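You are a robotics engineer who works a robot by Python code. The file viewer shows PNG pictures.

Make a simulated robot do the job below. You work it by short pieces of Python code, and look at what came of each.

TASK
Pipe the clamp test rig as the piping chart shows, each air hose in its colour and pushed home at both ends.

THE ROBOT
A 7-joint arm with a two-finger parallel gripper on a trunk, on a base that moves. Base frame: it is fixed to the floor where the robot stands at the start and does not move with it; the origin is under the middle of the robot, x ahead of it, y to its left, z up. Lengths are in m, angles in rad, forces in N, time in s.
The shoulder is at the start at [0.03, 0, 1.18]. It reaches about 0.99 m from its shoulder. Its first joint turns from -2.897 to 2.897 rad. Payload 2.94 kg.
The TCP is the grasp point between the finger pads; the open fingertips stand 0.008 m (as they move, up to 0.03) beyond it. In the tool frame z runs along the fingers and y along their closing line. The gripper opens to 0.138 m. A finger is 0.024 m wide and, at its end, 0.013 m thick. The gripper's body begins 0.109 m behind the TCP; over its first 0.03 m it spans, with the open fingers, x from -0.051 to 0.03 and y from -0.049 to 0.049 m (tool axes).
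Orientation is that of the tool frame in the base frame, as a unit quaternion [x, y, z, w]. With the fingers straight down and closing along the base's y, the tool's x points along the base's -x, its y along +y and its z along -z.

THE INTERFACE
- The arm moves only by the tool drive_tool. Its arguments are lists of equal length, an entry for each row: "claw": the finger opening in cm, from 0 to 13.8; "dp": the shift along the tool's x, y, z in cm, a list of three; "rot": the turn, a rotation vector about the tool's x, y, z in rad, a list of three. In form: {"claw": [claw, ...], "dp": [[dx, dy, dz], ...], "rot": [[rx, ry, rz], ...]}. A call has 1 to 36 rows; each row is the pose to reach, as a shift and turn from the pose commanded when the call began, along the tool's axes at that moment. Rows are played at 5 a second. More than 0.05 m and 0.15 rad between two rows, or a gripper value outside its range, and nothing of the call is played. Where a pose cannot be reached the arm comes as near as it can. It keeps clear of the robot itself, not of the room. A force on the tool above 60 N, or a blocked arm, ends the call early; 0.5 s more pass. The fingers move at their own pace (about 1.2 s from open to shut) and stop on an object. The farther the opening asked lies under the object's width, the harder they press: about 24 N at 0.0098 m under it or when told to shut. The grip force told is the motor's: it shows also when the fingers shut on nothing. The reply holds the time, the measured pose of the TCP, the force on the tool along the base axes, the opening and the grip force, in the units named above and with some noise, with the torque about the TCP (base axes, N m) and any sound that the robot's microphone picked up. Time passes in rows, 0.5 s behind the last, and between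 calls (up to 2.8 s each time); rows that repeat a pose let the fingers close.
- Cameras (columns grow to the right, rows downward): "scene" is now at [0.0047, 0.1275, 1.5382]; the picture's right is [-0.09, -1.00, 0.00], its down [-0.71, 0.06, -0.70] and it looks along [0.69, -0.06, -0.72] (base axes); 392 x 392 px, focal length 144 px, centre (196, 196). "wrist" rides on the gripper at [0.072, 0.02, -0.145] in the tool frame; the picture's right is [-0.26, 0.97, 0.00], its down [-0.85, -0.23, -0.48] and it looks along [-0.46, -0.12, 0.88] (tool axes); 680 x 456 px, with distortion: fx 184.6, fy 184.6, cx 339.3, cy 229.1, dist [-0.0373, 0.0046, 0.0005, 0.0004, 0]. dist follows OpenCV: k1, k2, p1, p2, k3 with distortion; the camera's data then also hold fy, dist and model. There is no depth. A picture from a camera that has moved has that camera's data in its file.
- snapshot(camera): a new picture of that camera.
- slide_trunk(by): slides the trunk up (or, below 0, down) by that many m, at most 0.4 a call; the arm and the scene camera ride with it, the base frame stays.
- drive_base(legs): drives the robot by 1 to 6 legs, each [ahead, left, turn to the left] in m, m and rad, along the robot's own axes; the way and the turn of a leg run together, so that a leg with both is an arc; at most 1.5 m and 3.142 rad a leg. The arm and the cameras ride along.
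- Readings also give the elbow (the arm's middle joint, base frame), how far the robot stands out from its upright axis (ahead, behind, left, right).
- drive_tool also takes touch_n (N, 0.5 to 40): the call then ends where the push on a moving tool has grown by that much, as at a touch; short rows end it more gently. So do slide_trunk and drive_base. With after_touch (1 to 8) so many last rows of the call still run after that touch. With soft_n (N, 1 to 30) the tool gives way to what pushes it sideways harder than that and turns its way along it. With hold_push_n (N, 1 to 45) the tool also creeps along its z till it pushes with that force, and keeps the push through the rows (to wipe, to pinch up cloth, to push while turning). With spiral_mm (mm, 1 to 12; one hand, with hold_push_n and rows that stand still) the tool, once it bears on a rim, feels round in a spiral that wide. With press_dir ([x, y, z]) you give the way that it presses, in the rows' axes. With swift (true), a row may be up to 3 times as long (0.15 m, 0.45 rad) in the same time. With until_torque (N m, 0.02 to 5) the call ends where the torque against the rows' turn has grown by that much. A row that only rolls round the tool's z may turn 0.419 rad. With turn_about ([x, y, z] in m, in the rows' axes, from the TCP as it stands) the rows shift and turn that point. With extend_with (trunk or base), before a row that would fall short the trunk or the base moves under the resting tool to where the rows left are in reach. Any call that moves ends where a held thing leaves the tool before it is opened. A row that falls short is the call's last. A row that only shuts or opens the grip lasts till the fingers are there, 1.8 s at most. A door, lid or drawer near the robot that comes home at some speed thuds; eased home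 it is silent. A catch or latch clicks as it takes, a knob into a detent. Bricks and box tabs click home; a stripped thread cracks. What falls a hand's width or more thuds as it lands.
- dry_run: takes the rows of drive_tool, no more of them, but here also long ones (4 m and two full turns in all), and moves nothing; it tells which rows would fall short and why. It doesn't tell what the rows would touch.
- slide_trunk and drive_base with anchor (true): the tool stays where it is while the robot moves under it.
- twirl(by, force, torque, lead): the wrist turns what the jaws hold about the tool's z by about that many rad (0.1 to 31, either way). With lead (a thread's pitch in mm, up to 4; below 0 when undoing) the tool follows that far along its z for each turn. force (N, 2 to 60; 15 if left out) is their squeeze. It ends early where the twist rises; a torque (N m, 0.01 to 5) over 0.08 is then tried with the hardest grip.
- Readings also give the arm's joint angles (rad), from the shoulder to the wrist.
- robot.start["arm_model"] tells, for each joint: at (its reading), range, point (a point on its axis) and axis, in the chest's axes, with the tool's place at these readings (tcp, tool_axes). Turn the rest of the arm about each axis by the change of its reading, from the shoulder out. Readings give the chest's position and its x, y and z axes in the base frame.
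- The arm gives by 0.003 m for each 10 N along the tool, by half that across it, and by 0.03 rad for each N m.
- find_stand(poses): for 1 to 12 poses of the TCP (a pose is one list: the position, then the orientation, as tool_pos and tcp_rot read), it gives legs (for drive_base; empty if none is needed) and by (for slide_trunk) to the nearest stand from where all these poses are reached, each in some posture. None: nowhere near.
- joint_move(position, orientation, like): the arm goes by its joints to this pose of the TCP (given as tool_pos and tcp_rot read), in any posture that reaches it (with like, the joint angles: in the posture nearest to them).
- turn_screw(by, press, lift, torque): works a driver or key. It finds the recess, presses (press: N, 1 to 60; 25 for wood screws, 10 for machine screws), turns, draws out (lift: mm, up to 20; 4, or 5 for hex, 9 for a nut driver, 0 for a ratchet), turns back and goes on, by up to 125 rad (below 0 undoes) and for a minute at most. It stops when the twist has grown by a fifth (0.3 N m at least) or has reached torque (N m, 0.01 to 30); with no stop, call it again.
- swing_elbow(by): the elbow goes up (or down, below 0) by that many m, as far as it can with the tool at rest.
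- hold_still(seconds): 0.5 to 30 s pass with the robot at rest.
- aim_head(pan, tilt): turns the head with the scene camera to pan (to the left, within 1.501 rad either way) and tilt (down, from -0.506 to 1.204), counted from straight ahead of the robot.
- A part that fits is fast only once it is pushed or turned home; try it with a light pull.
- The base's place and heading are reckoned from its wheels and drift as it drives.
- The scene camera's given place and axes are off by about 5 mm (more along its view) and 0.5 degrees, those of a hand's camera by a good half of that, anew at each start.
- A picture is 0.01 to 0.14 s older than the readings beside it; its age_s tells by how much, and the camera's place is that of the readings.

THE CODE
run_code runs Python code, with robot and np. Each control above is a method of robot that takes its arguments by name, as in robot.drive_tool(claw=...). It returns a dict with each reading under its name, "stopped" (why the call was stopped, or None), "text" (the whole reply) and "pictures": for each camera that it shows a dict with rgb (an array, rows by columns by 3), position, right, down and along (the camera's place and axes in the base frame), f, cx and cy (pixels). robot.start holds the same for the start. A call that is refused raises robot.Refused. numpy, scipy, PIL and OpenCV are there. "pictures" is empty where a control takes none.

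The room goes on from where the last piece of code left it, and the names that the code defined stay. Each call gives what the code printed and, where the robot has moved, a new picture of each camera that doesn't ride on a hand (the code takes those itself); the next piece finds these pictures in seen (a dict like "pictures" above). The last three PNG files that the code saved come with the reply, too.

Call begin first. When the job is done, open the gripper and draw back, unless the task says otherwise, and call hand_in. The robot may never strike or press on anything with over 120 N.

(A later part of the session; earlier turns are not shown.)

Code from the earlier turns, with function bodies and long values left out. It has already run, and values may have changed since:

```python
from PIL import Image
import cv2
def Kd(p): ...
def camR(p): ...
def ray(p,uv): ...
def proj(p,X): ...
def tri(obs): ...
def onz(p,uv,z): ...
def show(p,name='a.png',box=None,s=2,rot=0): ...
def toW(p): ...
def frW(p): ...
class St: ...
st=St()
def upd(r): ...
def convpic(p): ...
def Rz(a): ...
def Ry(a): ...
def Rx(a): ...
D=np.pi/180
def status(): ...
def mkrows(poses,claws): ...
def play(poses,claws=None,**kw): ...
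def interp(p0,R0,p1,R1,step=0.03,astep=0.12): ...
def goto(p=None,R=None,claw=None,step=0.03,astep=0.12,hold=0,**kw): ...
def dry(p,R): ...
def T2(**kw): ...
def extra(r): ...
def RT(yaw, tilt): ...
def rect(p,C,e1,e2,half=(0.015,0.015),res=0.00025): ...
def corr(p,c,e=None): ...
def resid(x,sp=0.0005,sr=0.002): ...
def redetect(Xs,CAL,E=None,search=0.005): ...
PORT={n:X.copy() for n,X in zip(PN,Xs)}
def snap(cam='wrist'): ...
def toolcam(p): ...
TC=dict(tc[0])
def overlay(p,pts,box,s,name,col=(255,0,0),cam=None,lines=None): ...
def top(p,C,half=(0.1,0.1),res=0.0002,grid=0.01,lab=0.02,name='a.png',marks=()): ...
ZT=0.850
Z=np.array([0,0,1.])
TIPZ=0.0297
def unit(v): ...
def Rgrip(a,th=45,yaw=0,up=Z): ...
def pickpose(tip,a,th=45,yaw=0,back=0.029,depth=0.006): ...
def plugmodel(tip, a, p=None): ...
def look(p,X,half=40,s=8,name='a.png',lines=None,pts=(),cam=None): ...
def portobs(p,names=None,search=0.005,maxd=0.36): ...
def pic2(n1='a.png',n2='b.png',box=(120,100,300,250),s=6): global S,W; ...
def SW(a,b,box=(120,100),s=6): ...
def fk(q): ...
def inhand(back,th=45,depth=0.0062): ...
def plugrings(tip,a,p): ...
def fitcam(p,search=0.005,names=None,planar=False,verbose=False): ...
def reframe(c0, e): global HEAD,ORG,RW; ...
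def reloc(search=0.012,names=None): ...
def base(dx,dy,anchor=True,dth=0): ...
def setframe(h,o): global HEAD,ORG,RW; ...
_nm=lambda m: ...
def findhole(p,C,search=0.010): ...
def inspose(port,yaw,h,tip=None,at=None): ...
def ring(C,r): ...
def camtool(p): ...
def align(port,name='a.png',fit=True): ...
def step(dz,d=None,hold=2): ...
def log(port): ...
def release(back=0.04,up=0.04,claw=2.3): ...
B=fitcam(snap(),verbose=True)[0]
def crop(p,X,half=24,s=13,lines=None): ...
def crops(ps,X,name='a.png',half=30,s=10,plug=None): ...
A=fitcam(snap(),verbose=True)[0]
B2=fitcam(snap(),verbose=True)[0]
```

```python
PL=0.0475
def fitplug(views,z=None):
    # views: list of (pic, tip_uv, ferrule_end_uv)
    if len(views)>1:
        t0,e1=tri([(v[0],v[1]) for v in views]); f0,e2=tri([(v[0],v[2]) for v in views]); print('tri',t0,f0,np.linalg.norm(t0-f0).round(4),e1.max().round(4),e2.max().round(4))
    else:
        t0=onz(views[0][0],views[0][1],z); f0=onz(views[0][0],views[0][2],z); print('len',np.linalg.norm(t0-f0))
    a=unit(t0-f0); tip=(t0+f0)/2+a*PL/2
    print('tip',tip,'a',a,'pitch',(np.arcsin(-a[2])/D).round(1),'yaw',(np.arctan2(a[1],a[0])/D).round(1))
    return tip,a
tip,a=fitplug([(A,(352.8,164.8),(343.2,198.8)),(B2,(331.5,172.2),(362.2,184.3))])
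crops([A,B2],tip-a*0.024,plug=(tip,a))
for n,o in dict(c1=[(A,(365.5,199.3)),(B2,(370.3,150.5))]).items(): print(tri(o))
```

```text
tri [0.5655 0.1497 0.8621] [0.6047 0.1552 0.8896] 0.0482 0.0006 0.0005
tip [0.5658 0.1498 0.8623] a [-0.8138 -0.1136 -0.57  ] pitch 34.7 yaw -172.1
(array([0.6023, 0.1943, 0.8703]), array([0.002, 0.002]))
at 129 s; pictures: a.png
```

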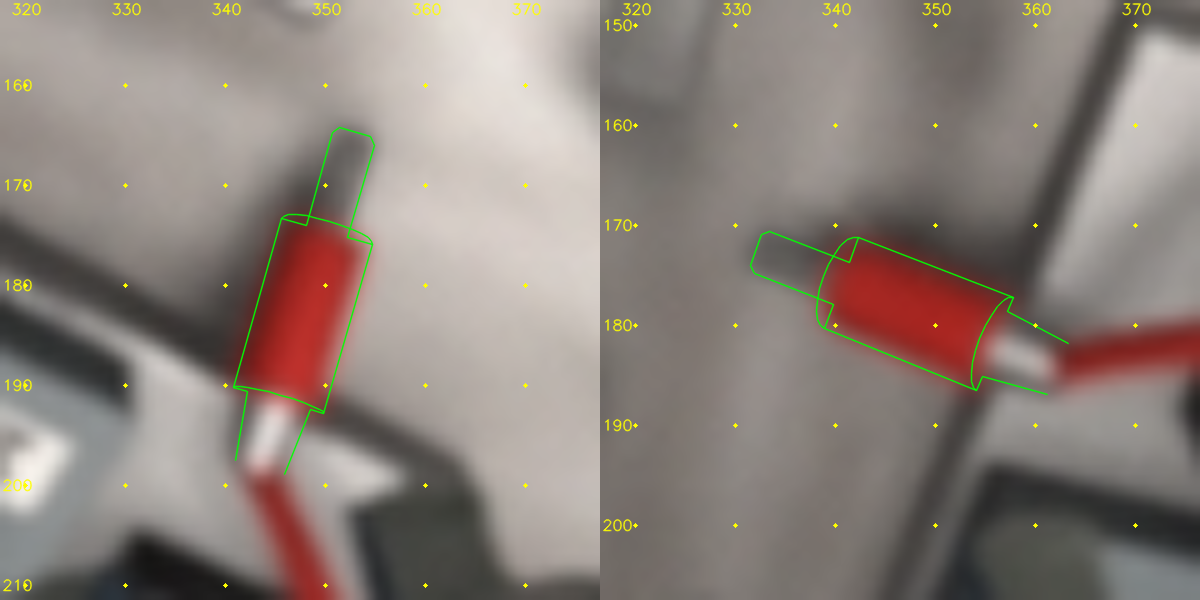

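```python
DEP=0.0075
pp,RR=pickpose(tip,a,depth=DEP); print(pp,RR[:,2],dry(pp,RR))
goto(pp-RR[:,2]*0.09,RR,claw=2.3)
goto(pp-RR[:,2]*0.025,RR,step=0.02,hold=3); status(); W=fitcam(snap(),verbose=True)[0]
tp,tR=camtool(W); print('cam-derived tool minus cmd',((tp-st.cp)*1000).round(1))
crops([W],tip-a*0.024,plug=(tip,a),half=40,s=9); show(W,'b.png')
```

```text
[0.5871 0.1527 0.904 ] [-0.1763 -0.0246 -0.984 ] every row is in reach
t 133.2 p [0.5898 0.1539 0.9279] zdir [-0.1757 -0.0209 -0.9842] ydir [-0.1408  0.99    0.0041] F [0.1 0.5 0.3] w 0.0226 g 0.0 q [ 0.01  0.8  -0.09  1.52  0.04  1.   -0.24] stop None
fitcam 15 [ 1.   1.1  0.6 -1.7 -1.3  2.4] rms 0.12
cam-derived tool minus cmd [ 0.3 -0.3 -0.5]
at 133 s; pictures: scene, a.png, b.png
```

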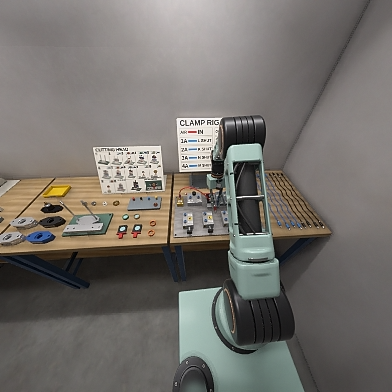

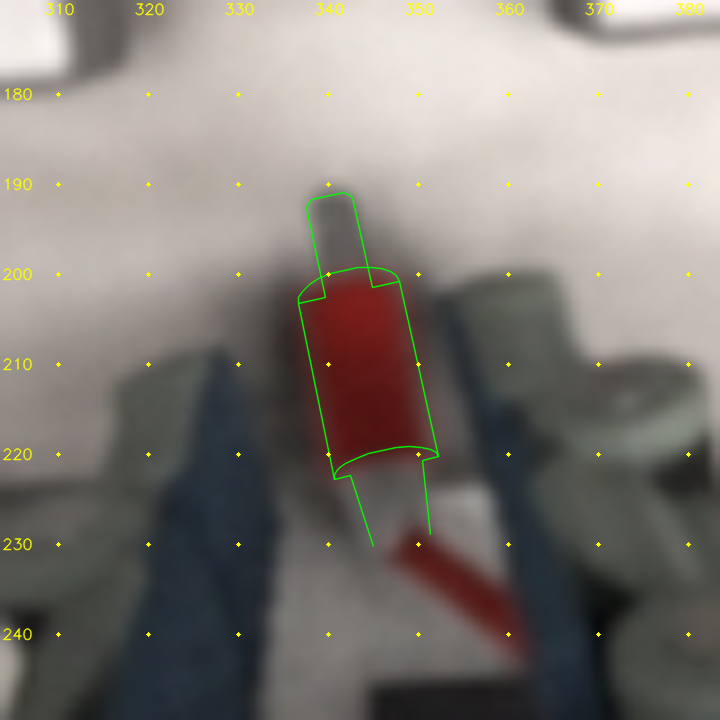

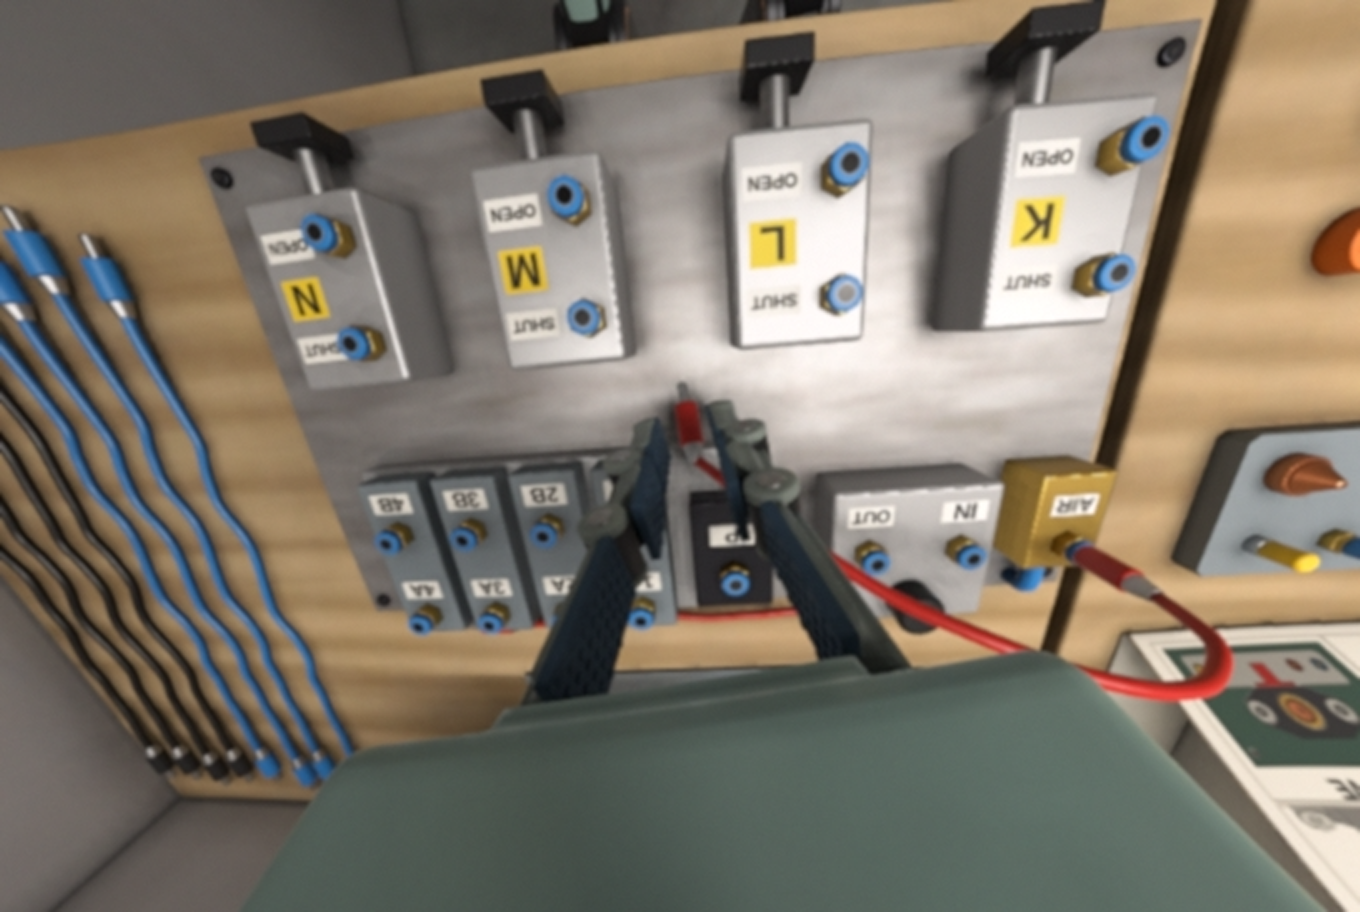

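```python
r=goto(pp,RR,step=0.005,touch_n=4,hold=1); status()
W0_=snap()
r=goto(claw=0,hold=3); status(); W=snap()
TIP,AT=inhand(0.029,depth=DEP)
def gripview(W,name='a.png',W0=None):
    ims=[look(w,TIP-AT*0.022,name=None,cam=TC,s=8,half=32,lines=l) for w,l in ([(W0,plugrings(TIP,AT,TC))] if W0 else [])+[(W,None),(W,plugrings(TIP,AT,TC))]]
    Image.fromarray(np.hstack(ims)).save(name)
gripview(W,W0=W0_)
```

```text
t 134.8 p [0.5865 0.1534 0.9021] zdir [-0.1757 -0.0209 -0.9842] ydir [-0.1408  0.99    0.0041] F [ 0.7  0.  -0.8] w 0.0226 g 0.2 q [ 0.01  0.84 -0.09  1.54  0.04  0.94 -0.24] stop None
t 136.4 p [0.5863 0.1534 0.9021] zdir [-0.1757 -0.0209 -0.9842] ydir [-0.1408  0.99    0.0041] F [-0.3 -0.6 -0.7] w 0.0127 g 23.8 q [ 0.01  0.83 -0.09  1.54  0.04  0.94 -0.24] stop None
at 136 s; pictures: scene, a.png
```

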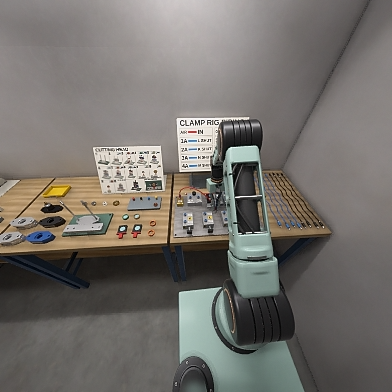

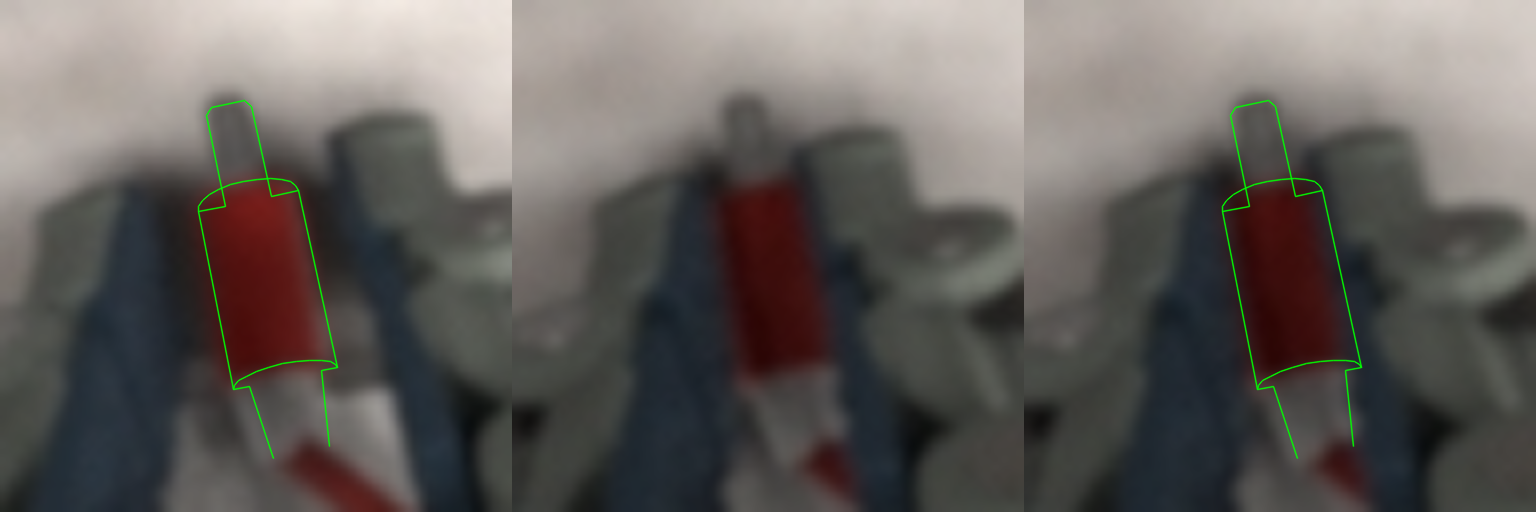

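```python
goto(st.cp+np.array([0,0.005,0.06]),step=0.015); status()
goto([0.60,0.22,0.995],RT(12,25),step=0.02); status()
p_,R_=inspose('IN',15,0.03); goto(p_,R_,step=0.02,hold=2); status(); show(snap(),'b.png')
p_,R_=inspose('IN',15,0.004); goto(p_,R_,step=0.01,hold=3); status(); q,d=align('IN')
```

```text
t 137.9 p [0.5874 0.1586 0.9633] zdir [-0.1757 -0.0209 -0.9842] ydir [-0.1408  0.99    0.0041] F [-0.4 -0.6 -0.7] w 0.0127 g 24.2 q [ 0.    0.73 -0.09  1.53  0.03  1.05 -0.23] stop None
t 139.6 p [0.5989 0.2199 0.9931] zdir [ 0.4097  0.0903 -0.9077] ydir [-0.209   0.9779  0.003 ] F [-0.  -0.6  1.3] w 0.0127 g 23.7 q [ 0.12  0.4   0.12  2.1   0.22  0.23 -0.42] stop None
t 141.3 p [0.6456 0.2892 0.9841] zdir [ 0.6863  0.1869 -0.7029] ydir [-0.2605  0.9655  0.0024] F [ 0.2  0.3 -0.4] w 0.0127 g 23.4 q [ 0.34  0.57  0.5   2.2   0.17 -0.36 -0.46] stop None
t 142.5 p [0.6457 0.2887 0.9552] zdir [ 0.685   0.1873 -0.7041] ydir [-0.2608  0.9654  0.0032] F [ 0.4 -0.  -0.5] w 0.0127 g 23.2 q [ 0.32  0.65  0.48  2.2   0.15 -0.42 -0.47] stop None
fitcam 9 [-0.5 -0.5  0.8  0.8 -2.4  1.2] rms 0.19
tip-port: cam [-0.6  0.1  5.1]  read [-0.5  0.   4.1]  cmd [0. 0. 4.] axis [ 0.0046  0.0054 -1.    ]
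at 143 s; pictures: scene, b.png, a.png
```

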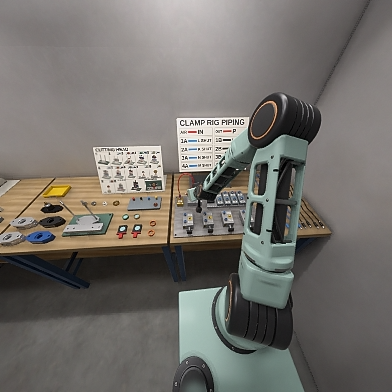

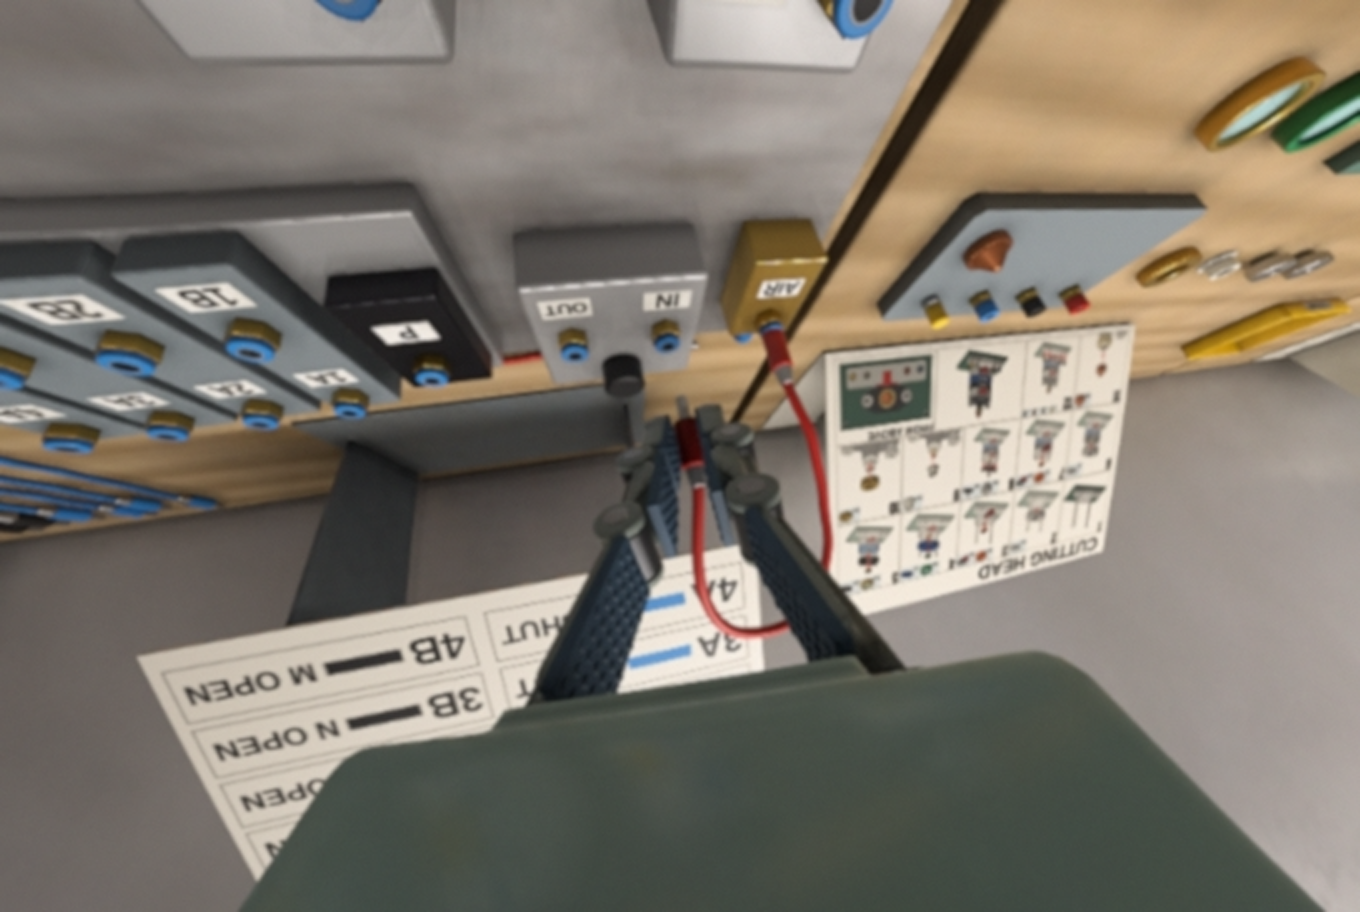

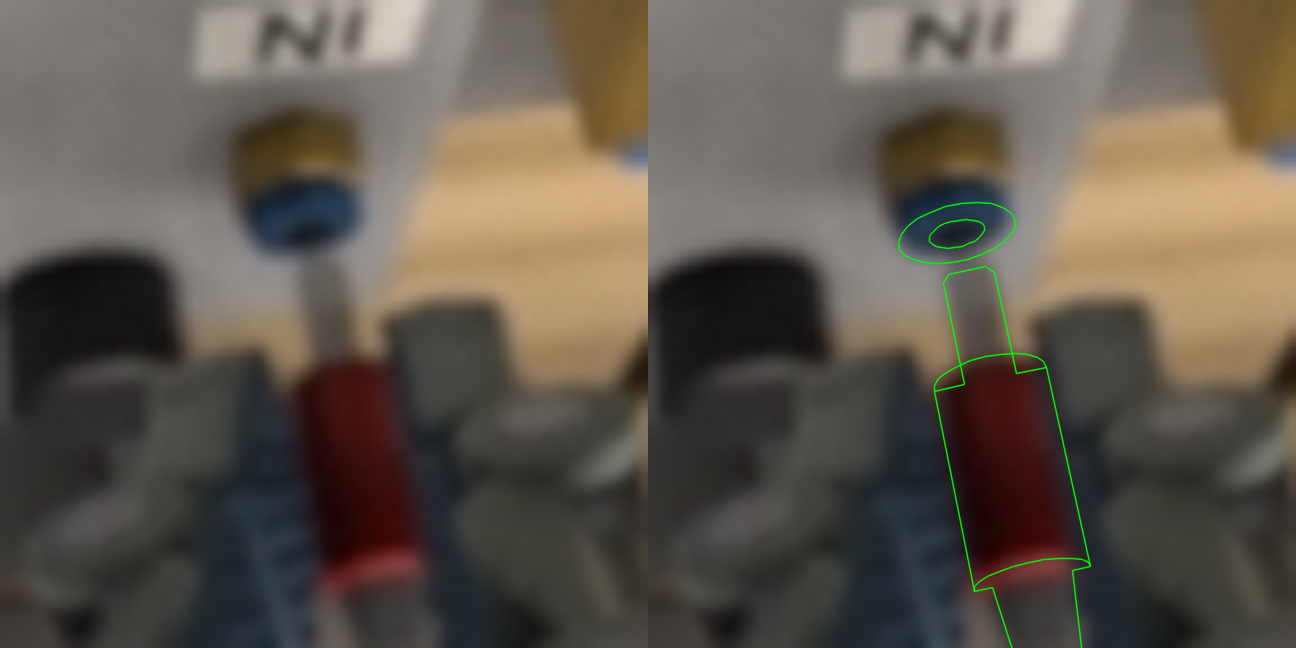

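```python
def depth(port): return (st.cp+st.cR@TIP-PORT[port])[2]*1000
def push(port,fmax=23,verbose=False):
    hist=[]; snapd=False; f0=None
    for i in range(26):
        step(-0.0015); dd=depth(port); ex=extra(st.r)
        hist.append('%.0f:%.0f'%(dd,st.mf[2])+(str(ex) if ex else ''))
        if verbose: log(port)
        if any('snap' in e or 'click' in e for e in ex): snapd=True; break
        if st.r['stopped']: break
        if dd>-10 and st.mf[2]>4+0.6*max(-dd,0):
            print(' '.join(hist)); log(port); print('RIM?'); return 'rim'
        if st.mf[2]>fmax or dd<-29: break
    print(' '.join(hist)); log(port)
    if not snapd: print('NO SNAP'); return 'nosnap'
    step(-0.001); log(port)
    step(min(0.007,max(0.002,st.mf[2]*0.00045)))
    for i in range(8):
        if st.mf[2]<-4.5: break
        step(0.0015)
    log(port); held=st.mf[2]<-4.5 and (st.p+st.R@TIP-PORT[port])[2]<-0.0115
    step(-0.002); log(port)
    print('HELD' if held else 'NOT HELD'); return 'ok' if held else 'loose'
goto(st.cp+np.array([0.0005,0,0]))
res=push('IN'); q,d=align('IN')
```

```text
3:0 1:-0 -0:-0 -2:1 -3:4 -5:7
 cmd [ 0.5  0.  -5. ] read [ 0.   0.7 -2.1] F [-1.5 -0.4  7.1] T [ 0.04 -0.12 -0.02] w 0.0127 []
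RIM?
fitcam 7 [ 0.9  1.  -0.4  0.9 -0.4 -0.3] rms 0.12
tip-port: cam [ 0.1 -0.1 -1.1]  read [ 0.   0.7 -2.1]  cmd [ 0.5  0.  -5. ] axis [ 0.0113  0.0052 -0.9999]
at 147 s; pictures: scene, a.png
```

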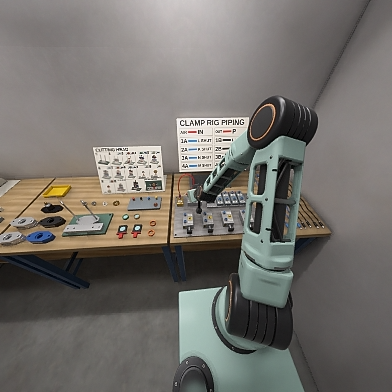

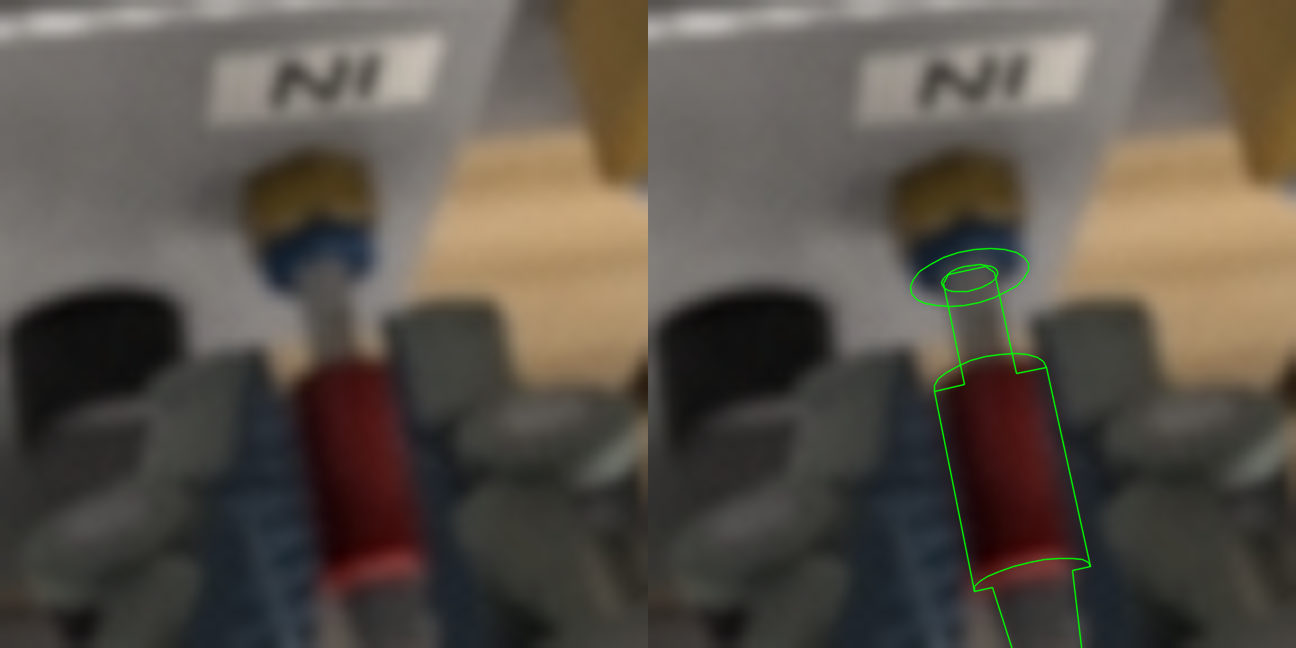

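```python
step(0.005); log('IN')
def spiral(port,n=19,mm=3):
    pd=(st.cR.T@(-Z)).tolist()
    r=play([(st.cp,st.cR)]*3,hold_push_n=n,spiral_mm=mm,press_dir=pd)
    st.mf=st.F; log(port); return r
r=spiral('IN'); print(r['text']); q,d=align('IN')
```

```text
cmd [0.5 0.  0. ] read [-0.4  0.6 -1.6] F [ 0.1 -0.4 -0.4] T [-0.    0.01 -0.02] w 0.0127 []
  >> ['the tool went since the first touch: [0.0004, -0.0002, -0.0153]', 'heard: snap', 'stopped in row 3: it sank and bears again, or is held from two sides; the commanded pose is now the measured one']
 cmd [  0.5   0.  -14.4] read [  0.5   0.  -14.4] F [-2.  -0.6  2.6] T [ 0.01  0.03 -0.01] w 0.0127 ['the tool went since the first touch: [0.0004, -0.0002, -0.0153]', 'heard: snap', 'stopped in row 3: it sank and bears again, or is held from two sides; the commanded pose is now the measured one']
t: 153.1
tool_pos: [0.5064, 0.4041, 0.9346]
tcp_rot: [-0.37, 0.827, 0.174, 0.386]
contact_force: [-1.3, -1.6, 2.6]
mean force: [-0.76, -0.65, 8.47]
torque: [-0.01, 0.03, -0.01]
width: 0.0127
grasp_force: 24.3
joint angles: [0.354, 0.752, 0.494, 2.229, 0.047, -0.614, -0.449]
elbow: [0.3362, 0.0994, 1.4254]
joints allow a turn about the tool's z of: [5.236, -4.887]
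the tool went since the first touch: [0.0004, -0.0002, -0.0153]
trunk travel left (down, up): [-0.402, 0.052]
robot x, y, heading: [0.0484, 0.0064, 0.572]
stands out: [0.63, 0.283, 0.283, 0.283]
chest position: [0.0521, 0.0093, 1.1812]
chest axes: [[0.8422, 0.5392, 0.0005], [-0.5392, 0.8422, 0.0001], [-0.0004, -0.0004, 1.0]]
head pan, tilt: [-0.087, 0.799]
heard: snap
stopped in row 3: it sank and bears again, or is held from two sides; the commanded pose is now the measured one
fitcam 6 [ 0.2  0.2  0.3  0.5  0.6 -1.8] rms 0.16
tip-port: cam [  3.3   0.7 -14.9]  read [  0.5   0.  -14.4]  cmd [  0.5   0.  -14.4] axis [ 0.0847  0.0229 -0.9961]
at 153 s; pictures: scene, a.png
```

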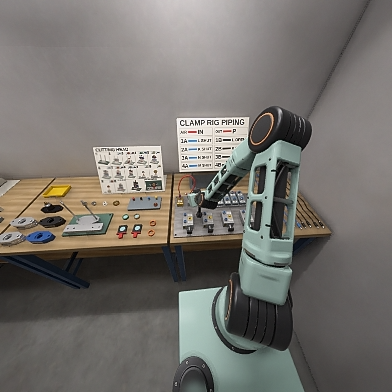

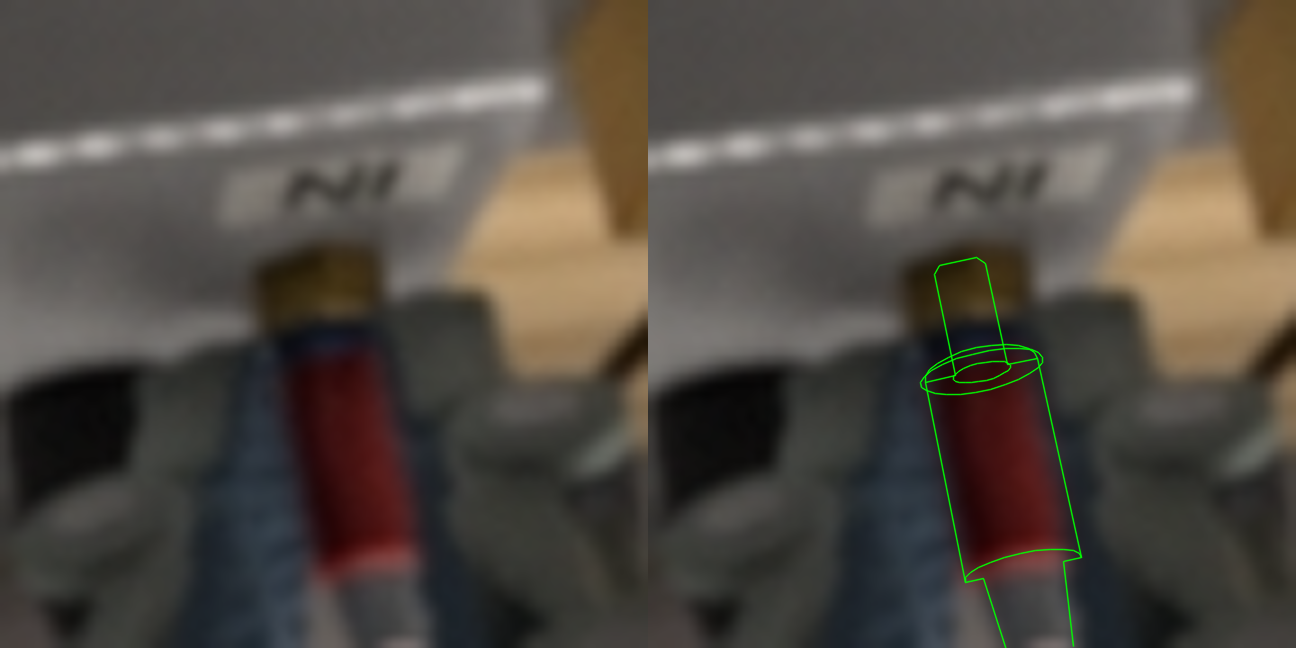

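```python
def pulltest(port):
    step(0.001); z0=st.p[2]
    for i in range(8):
        if st.mf[2]<-4.5: break
        step(0.0015)
    log(port); held=st.mf[2]<-4.5 and st.p[2]-z0<0.0025
    step(-0.002); log(port); print('HELD' if held else 'NOT HELD'); return held
if pulltest('IN'):
    release(0.07,0.06)
    goto([0.66,0.12,1.02],RT(0,8),hold=3); status(); A=fitcam(snap(),verbose=True)[0]; show(A,'a.png')
    top(A,[0.745,0.02,0.8565],half=(0.08,0.05),res=0.00016,name='b.png')
```

```text
cmd [  0.5   0.  -10.4] read [  0.5  -0.  -14.4] F [-2.3  0.3 -7.7] T [-0.06  0.22  0.06] w 0.0127 []
 cmd [  0.5   0.  -12.4] read [  0.4   0.  -14.5] F [-4.   0.  -4.4] T [-0.06  0.26  0.03] w 0.0127 []
HELD
t 160.0 p [0.5776 0.2701 0.9995] zdir [ 0.7368  0.2055 -0.6442] ydir [-0.2697  0.9629 -0.0012] F [-0.3 -0.1  0.5] w 0.0229 g 0.1 q [ 0.5   0.46  0.59  2.47 -0.02 -0.56 -0.32] stop None
t 162.1 p [0.6633 0.1199 1.0179] zdir [ 0.1375  0.0012 -0.9905] ydir [0.001  1.     0.0014] F [-0.4  0.  -0.6] w 0.0229 g 0.0 q [ 0.18  0.64  0.05  1.52 -0.01  0.85 -0.13] stop None
fitcam 13 [2.5 0.5 0.7 0.9 1.  1.5] rms 0.1
at 162 s; pictures: scene, a.png, b.png
```

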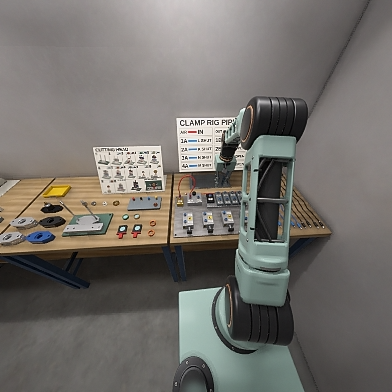

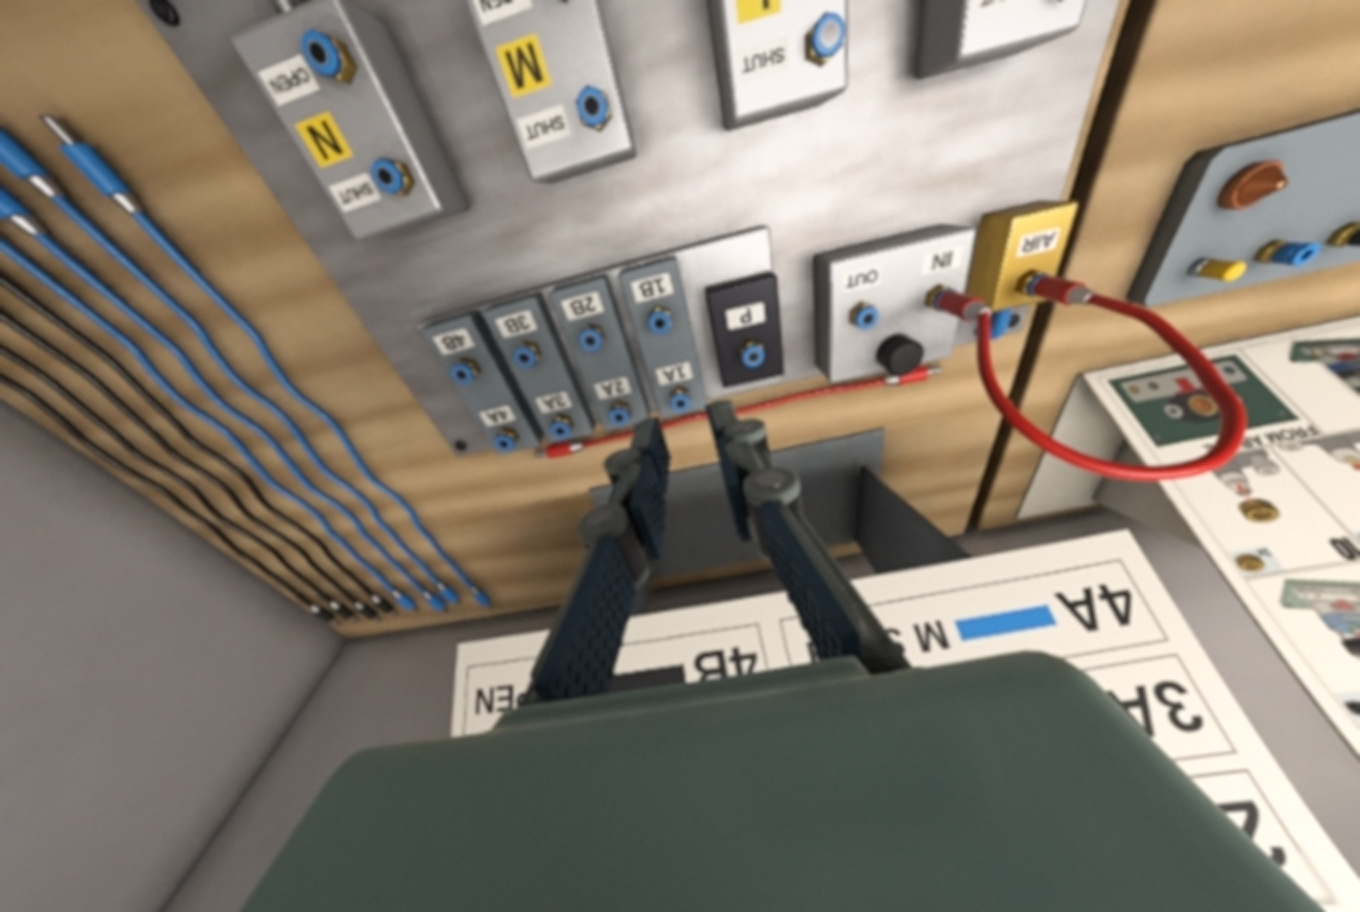

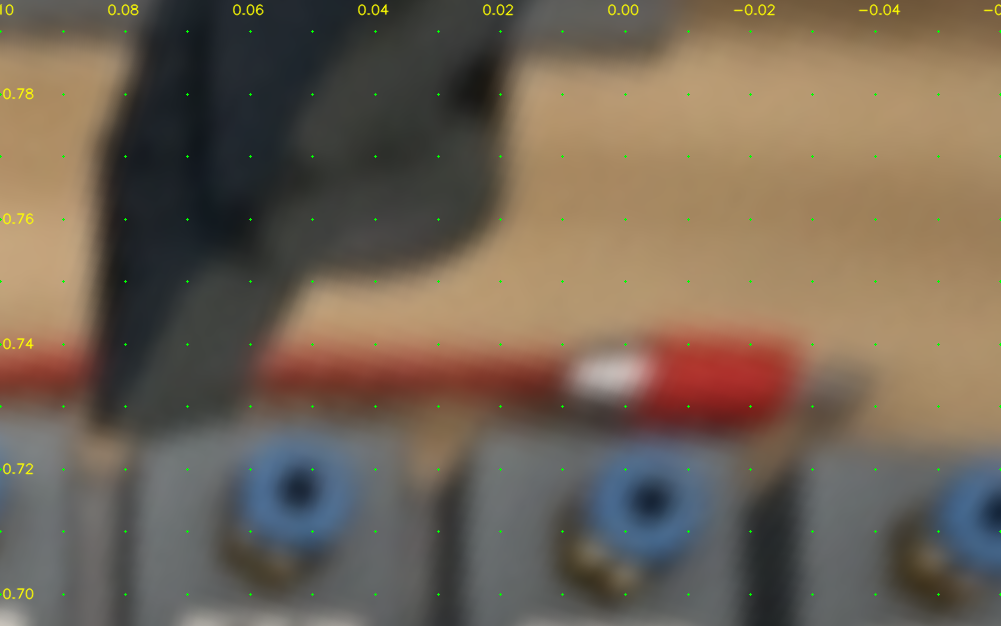

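```python
CH0=np.array([0.7715,-0.0696,1.014]); CH1=np.array([0.7865,0.3527,1.015]); CHU=unit([0.072,-0.002,0.277])
def handpts(p,R):
    pts=[[x,y,z] for x in(-0.055,-0.01,0.035) for y in(-0.052,0,0.052) for z in(-0.109,-0.13,-0.15,-0.17,-0.19)]
    pts+=[[0.075+x,0.015+y,-0.145+z] for x in(-.025,.025) for y in(-.025,.025) for z in(-.025,.025)]
    pts+=[[r*np.cos(t),r*np.sin(t),z] for t in np.arange(0,6.28,0.52) for z,r in((-0.21,0.048),(-0.24,0.05),(-0.272,0.07),(-0.32,0.05))]
    pts+=[[x,y,z] for x in(-0.012,0.012) for y,z in((-0.025,0.03),(0.025,0.03),(-0.033,0),(0.033,0),(-0.035,-0.05),(0.035,-0.05))]
    return p+np.array(pts)@R.T
def clear(p,R):
    H=handpts(np.array(p),R); e=unit(CH1-CH0); L=np.linalg.norm(CH1-CH0)
    s=np.clip((H-CH0)@e,0,L); t=np.clip((H-CH0)@CHU,0,0.30)
    dch=np.linalg.norm(H-(CH0+s[:,None]*e+t[:,None]*CHU),axis=1).min()
    dw=(H[:,1]+0.462+0.031*H[:,0]).min()
    wr=np.array(p)-R[:,2]*0.272; sh=toW(st.r['chest position'])+np.array([0.03,0,0])
    return dict(chart=round(dch,3),wall=round(dw,3),reach=round(np.linalg.norm(wr-sh),3))
tip=np.array([0.750,0.333,0.8565]); a=unit([0.03,1,0])
for yw in(-15,-20,-25,-30):
    pp,RR=pickpose(tip,a,yaw=yw); print(yw,pp,clear(pp,RR),clear(pp+Z*0.04,RR),clear(pp+Z*0.08+np.array([-0.02,0,0]),RR))
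pp,RR=pickpose(tip,a,yaw=-24)
print(dry(pp,RR))
print(RR[:,0],st.cR[:,0])
```

```text
-15 [0.7455 0.292  0.88  ] {'chart': np.float64(0.009), 'wall': np.float64(0.522), 'reach': np.float64(0.627)} {'chart': np.float64(0.004), 'wall': np.float64(0.522), 'reach': np.float64(0.622)} {'chart': np.float64(0.033), 'wall': np.float64(0.522), 'reach': np.float64(0.599)}
-20 [0.7445 0.2924 0.88  ] {'chart': np.float64(0.012), 'wall': np.float64(0.527), 'reach': np.float64(0.61)} {'chart': np.float64(0.01), 'wall': np.float64(0.527), 'reach': np.float64(0.604)} {'chart': np.float64(0.038), 'wall': np.float64(0.527), 'reach': np.float64(0.581)}
-25 [0.7435 0.2928 0.88  ] {'chart': np.float64(0.015), 'wall': np.float64(0.534), 'reach': np.float64(0.593)} {'chart': np.float64(0.017), 'wall': np.float64(0.534), 'reach': np.float64(0.587)} {'chart': np.float64(0.042), 'wall': np.float64(0.534), 'reach': np.float64(0.564)}
-30 [0.7426 0.2934 0.88  ] {'chart': np.float64(0.019), 'wall': np.float64(0.543), 'reach': np.float64(0.577)} {'chart': np.float64(0.024), 'wall': np.float64(0.543), 'reach': np.float64(0.571)} {'chart': np.float64(0.046), 'wall': np.float64(0.542), 'reach': np.float64(0.547)}
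every row is in reach
[0.3068 0.6371 0.7071] [-0.9903  0.     -0.1392]
at 162 s; pictures: scene
```

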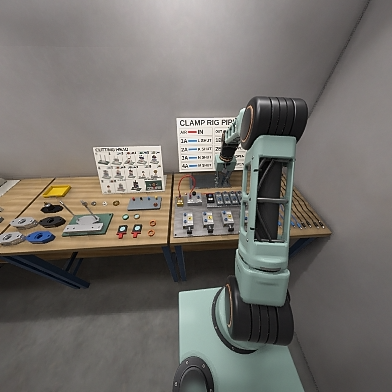

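```python
print(clear([0.70,-0.02,0.99],RT(90,20)),dry([0.70,-0.02,0.99],RT(90,20)))
goto([0.66,0.0,1.03],RT(50,15))
goto([0.70,-0.02,0.99],RT(90,20),hold=3); status(); A=fitcam(snap(),verbose=True)[0]; show(A,'a.png')
top(A,[0.725,-0.03,0.8585],half=(0.08,0.05),res=0.00016,name='b.png');
```

```text
{'chart': np.float64(0.04), 'wall': np.float64(0.305), 'reach': np.float64(0.698)} every row is in reach
t 166.3 p [ 0.7022 -0.0198  0.9893] zdir [ 0.0035  0.3387 -0.9409] ydir [-1.      0.0013 -0.0033] F [ 0.2 -0.2 -0.2] w 0.0229 g 0.0 q [ 0.6   1.22  0.48  0.6  -0.13  1.5  -1.94] stop None
fitcam 5 [ 0.6 -0.4 -0.2  0.5 -0.2  0.7] rms 0.08
at 166 s; pictures: scene, a.png, b.png
```

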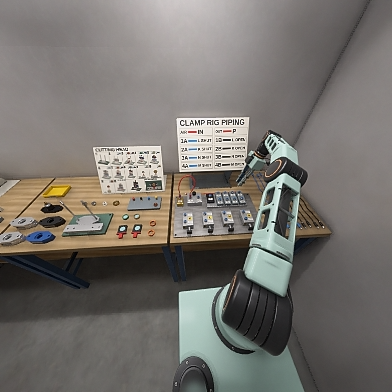

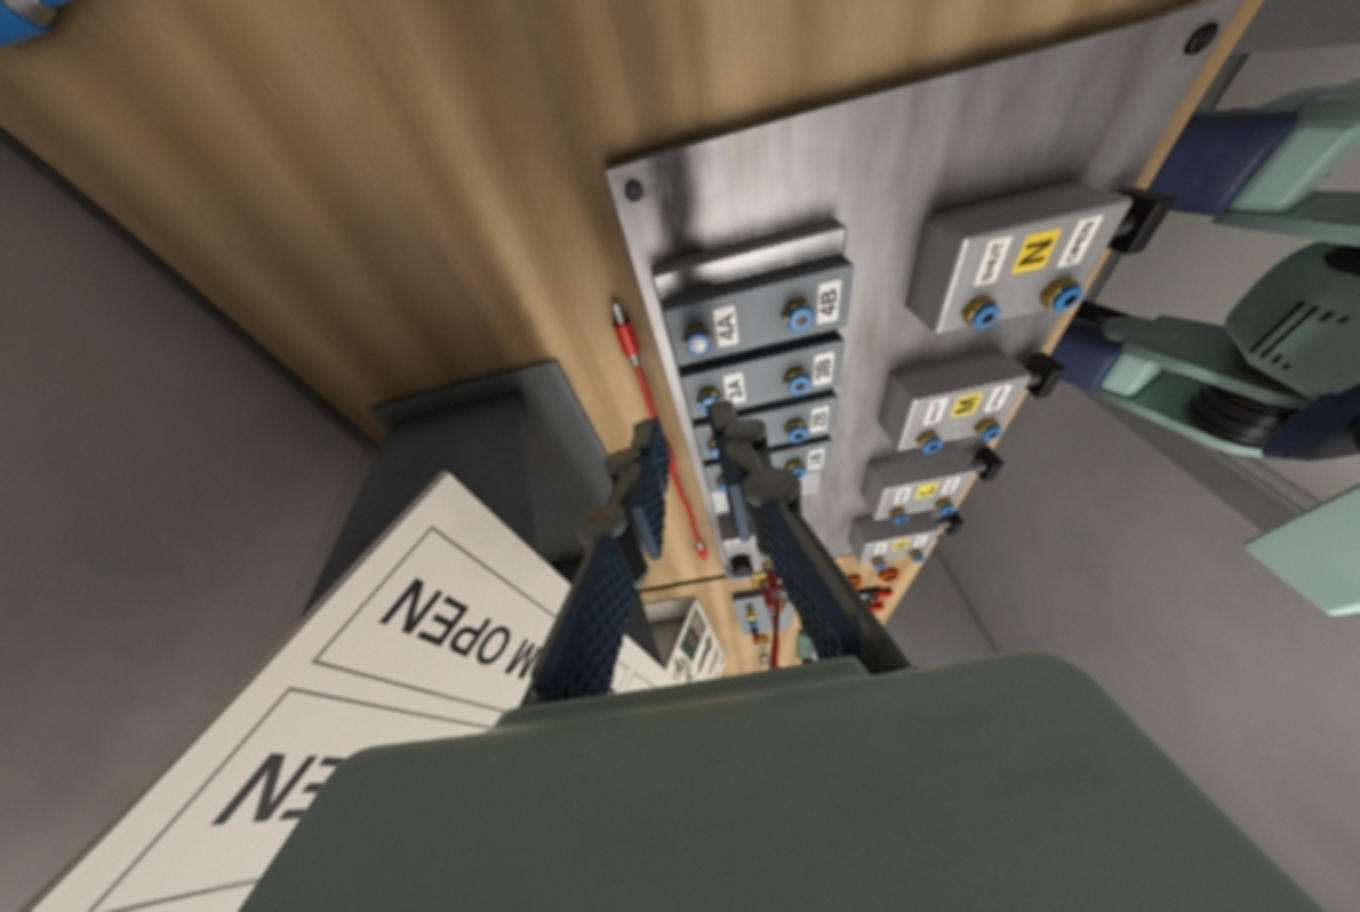

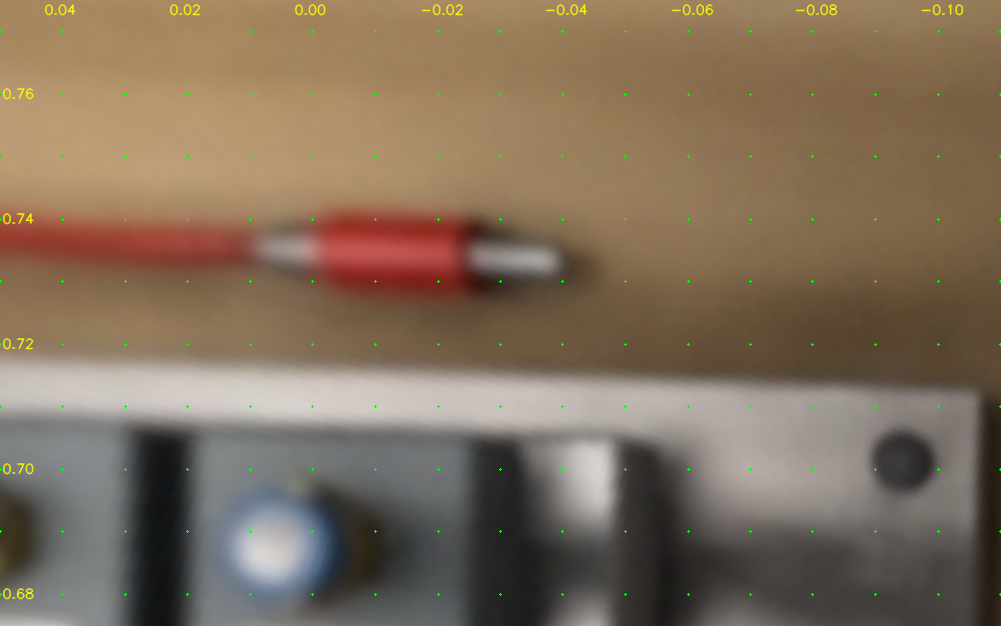

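```python
goto([0.66,0.0,1.02],RT(60,15),hold=1)
base(0.02,-0.30)
reloc(0.008)
goto([0.62,0.05,1.02],RT(60,10),hold=3); reloc(0.005)
def cornerpose(c,R): return np.array(c)-R@np.array([0.012,0,TIPZ])   # camera-side corner is lowest
RR=RT(88,50); c=np.array([0.7402,-0.037,ZT+0.0008]); pp=cornerpose(c,RR)
print(pp,clear(pp,RR),clear(pp+Z*0.03,RR),clear(pp+np.array([-0.01,-0.04,0.08]),RR),dry(pp,RR), 'cam z',(pp+RR@TC['position']))
```

```text
[] chest [ 0.0691 -0.0962  1.1823]
t 174.4 p [0.6613 0.0062 1.0192] zdir [ 0.1276  0.2211 -0.9669] ydir [-0.8671  0.4981 -0.0006] F [ 0.2  0.1 -0.2] w 0.0229 g 0.0 q [ 0.22  0.62  0.41  1.62 -0.04  0.78 -0.91] stop None
fitcam 10 [ 1.9 -3.3 -0.3  0.6  0.2 -0.3] rms 0.12
fitcam 10 [ 0.3  0.1  1.3  1.6  0.1 -0.9] rms 0.08
[ 0.7397 -0.052   0.8791] {'chart': np.float64(0.044), 'wall': np.float64(0.155), 'reach': np.float64(0.664)} {'chart': np.float64(0.036), 'wall': np.float64(0.155), 'reach': np.float64(0.659)} {'chart': np.float64(0.049), 'wall': np.float64(0.115), 'reach': np.float64(0.655)} every row is in reach cam z [ 0.7188 -0.2066  0.9114]
at 176 s; pictures: scene
```

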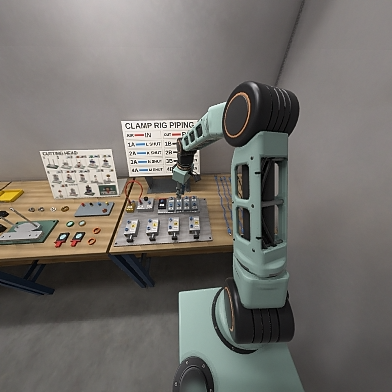

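```python
goto([0.70,-0.10,0.98],RT(80,40),claw=2.2)
goto(pp+Z*0.02,RR,step=0.02,hold=3); status(); W=fitcam(snap(),verbose=True)[0]
tp,tR=camtool(W); print('cam-derived tool minus cmd',((tp-st.cp)*1000).round(1))
def fingerlines(p,R,w):
    L=[]
    for s in(-1,1):
        L.append(p+np.array([[0.012,s*w/2,TIPZ],[0.012,s*(w/2+0.013),TIPZ],[-0.012,s*(w/2+0.013),TIPZ],[-0.012,s*w/2,TIPZ],[0.012,s*w/2,TIPZ]])@R.T)
    return L
look(W,[0.735,-0.03,0.86],half=45,s=10,lines=fingerlines(tp,tR,st.w)+fingerlines(tp-Z*0.02,tR,st.w));
```

```text
t 179.1 p [ 0.7382 -0.0511  0.8994] zdir [ 0.0226  0.7633 -0.6456] ydir [-0.9994  0.0337  0.0049] F [-0.3 -0.9  1. ] w 0.0218 g 0.0 q [ 0.57  1.39  0.75  0.96  0.1   1.14 -1.88] stop None
cam-derived tool minus cmd [-1.8  3.3 -0.5]
at 179 s; pictures: scene, a.png
```

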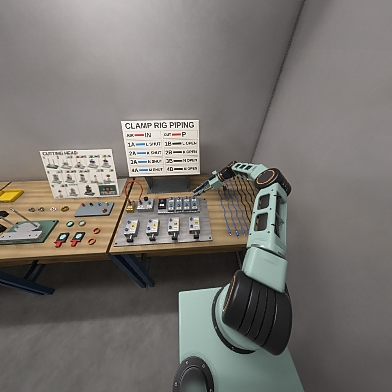

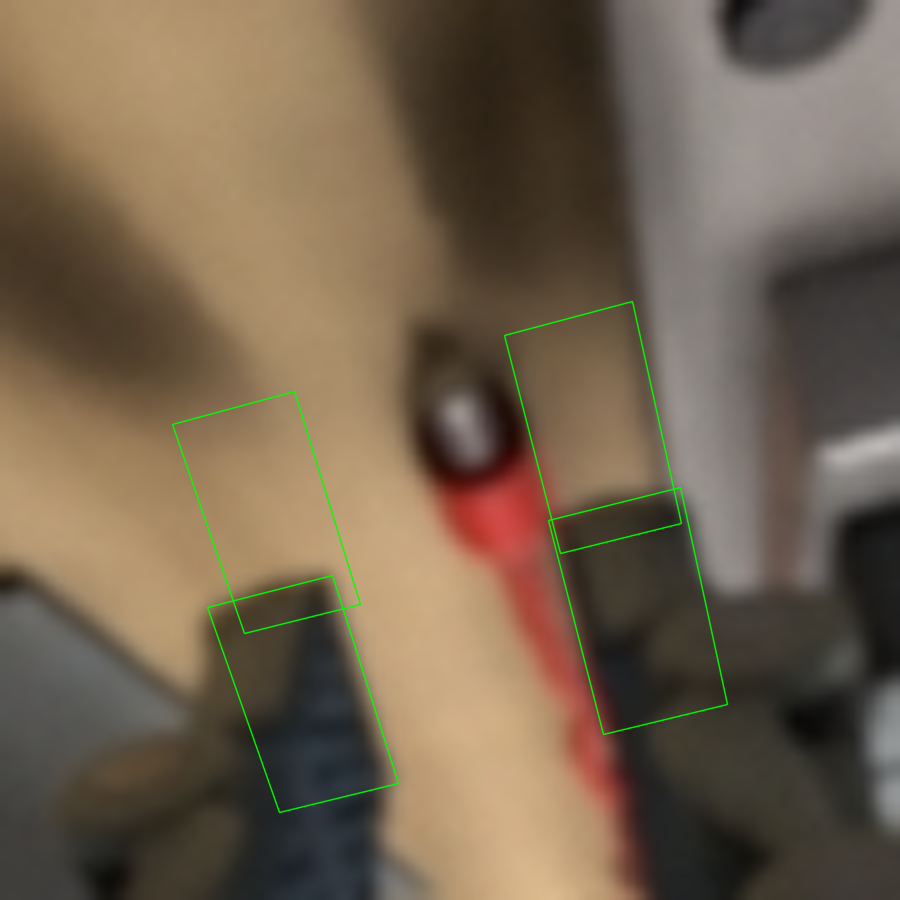

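```python
goto(st.cp+np.array([0.0023,-0.001,0]),hold=1)
zt=pp[2]
r=goto(st.cp-Z*0.023,step=0.002,touch_n=2.5); status(); print(zt)
W=snap(); i1=look(W,[0,0,0.03],name=None,cam=TC,s=6,half=50)
if abs(st.p[2]-zt)<0.003:
    goto(st.cp+Z*0.0008); goto(claw=0,hold=3); status()
W=snap(); i2=look(W,[0,0,0.03],name=None,cam=TC,s=6,half=50)
Image.fromarray(np.hstack([i1,i2])).save('a.png')
```

```text
>> ["stopped in row 12: the force on the tool changed by as much as was asked; the commanded pose now lies on the row's line, as far along as the tool got"]
t 182.6 p [ 0.7412 -0.0535  0.8782] zdir [ 0.0226  0.7652 -0.6434] ydir [-0.9995  0.0325  0.0035] F [-0.8 -0.3  1.4] w 0.0218 g 0.0 q [ 0.56  1.43  0.75  0.91  0.1   1.15 -1.9 ] stop stopped in row 12: the force on the tool changed by as much as was asked; the commanded pose now lies on the row's line, as far along as the tool got
0.8790833253251179
t 184.5 p [ 0.7404 -0.0531  0.8781] zdir [ 0.0226  0.7652 -0.6434] ydir [-0.9995  0.0325  0.0035] F [-0.3  0.6  0. ] w 0.0055 g 23.3 q [ 0.56  1.43  0.75  0.92  0.1   1.15 -1.9 ] stop None
at 185 s; pictures: scene, a.png
```

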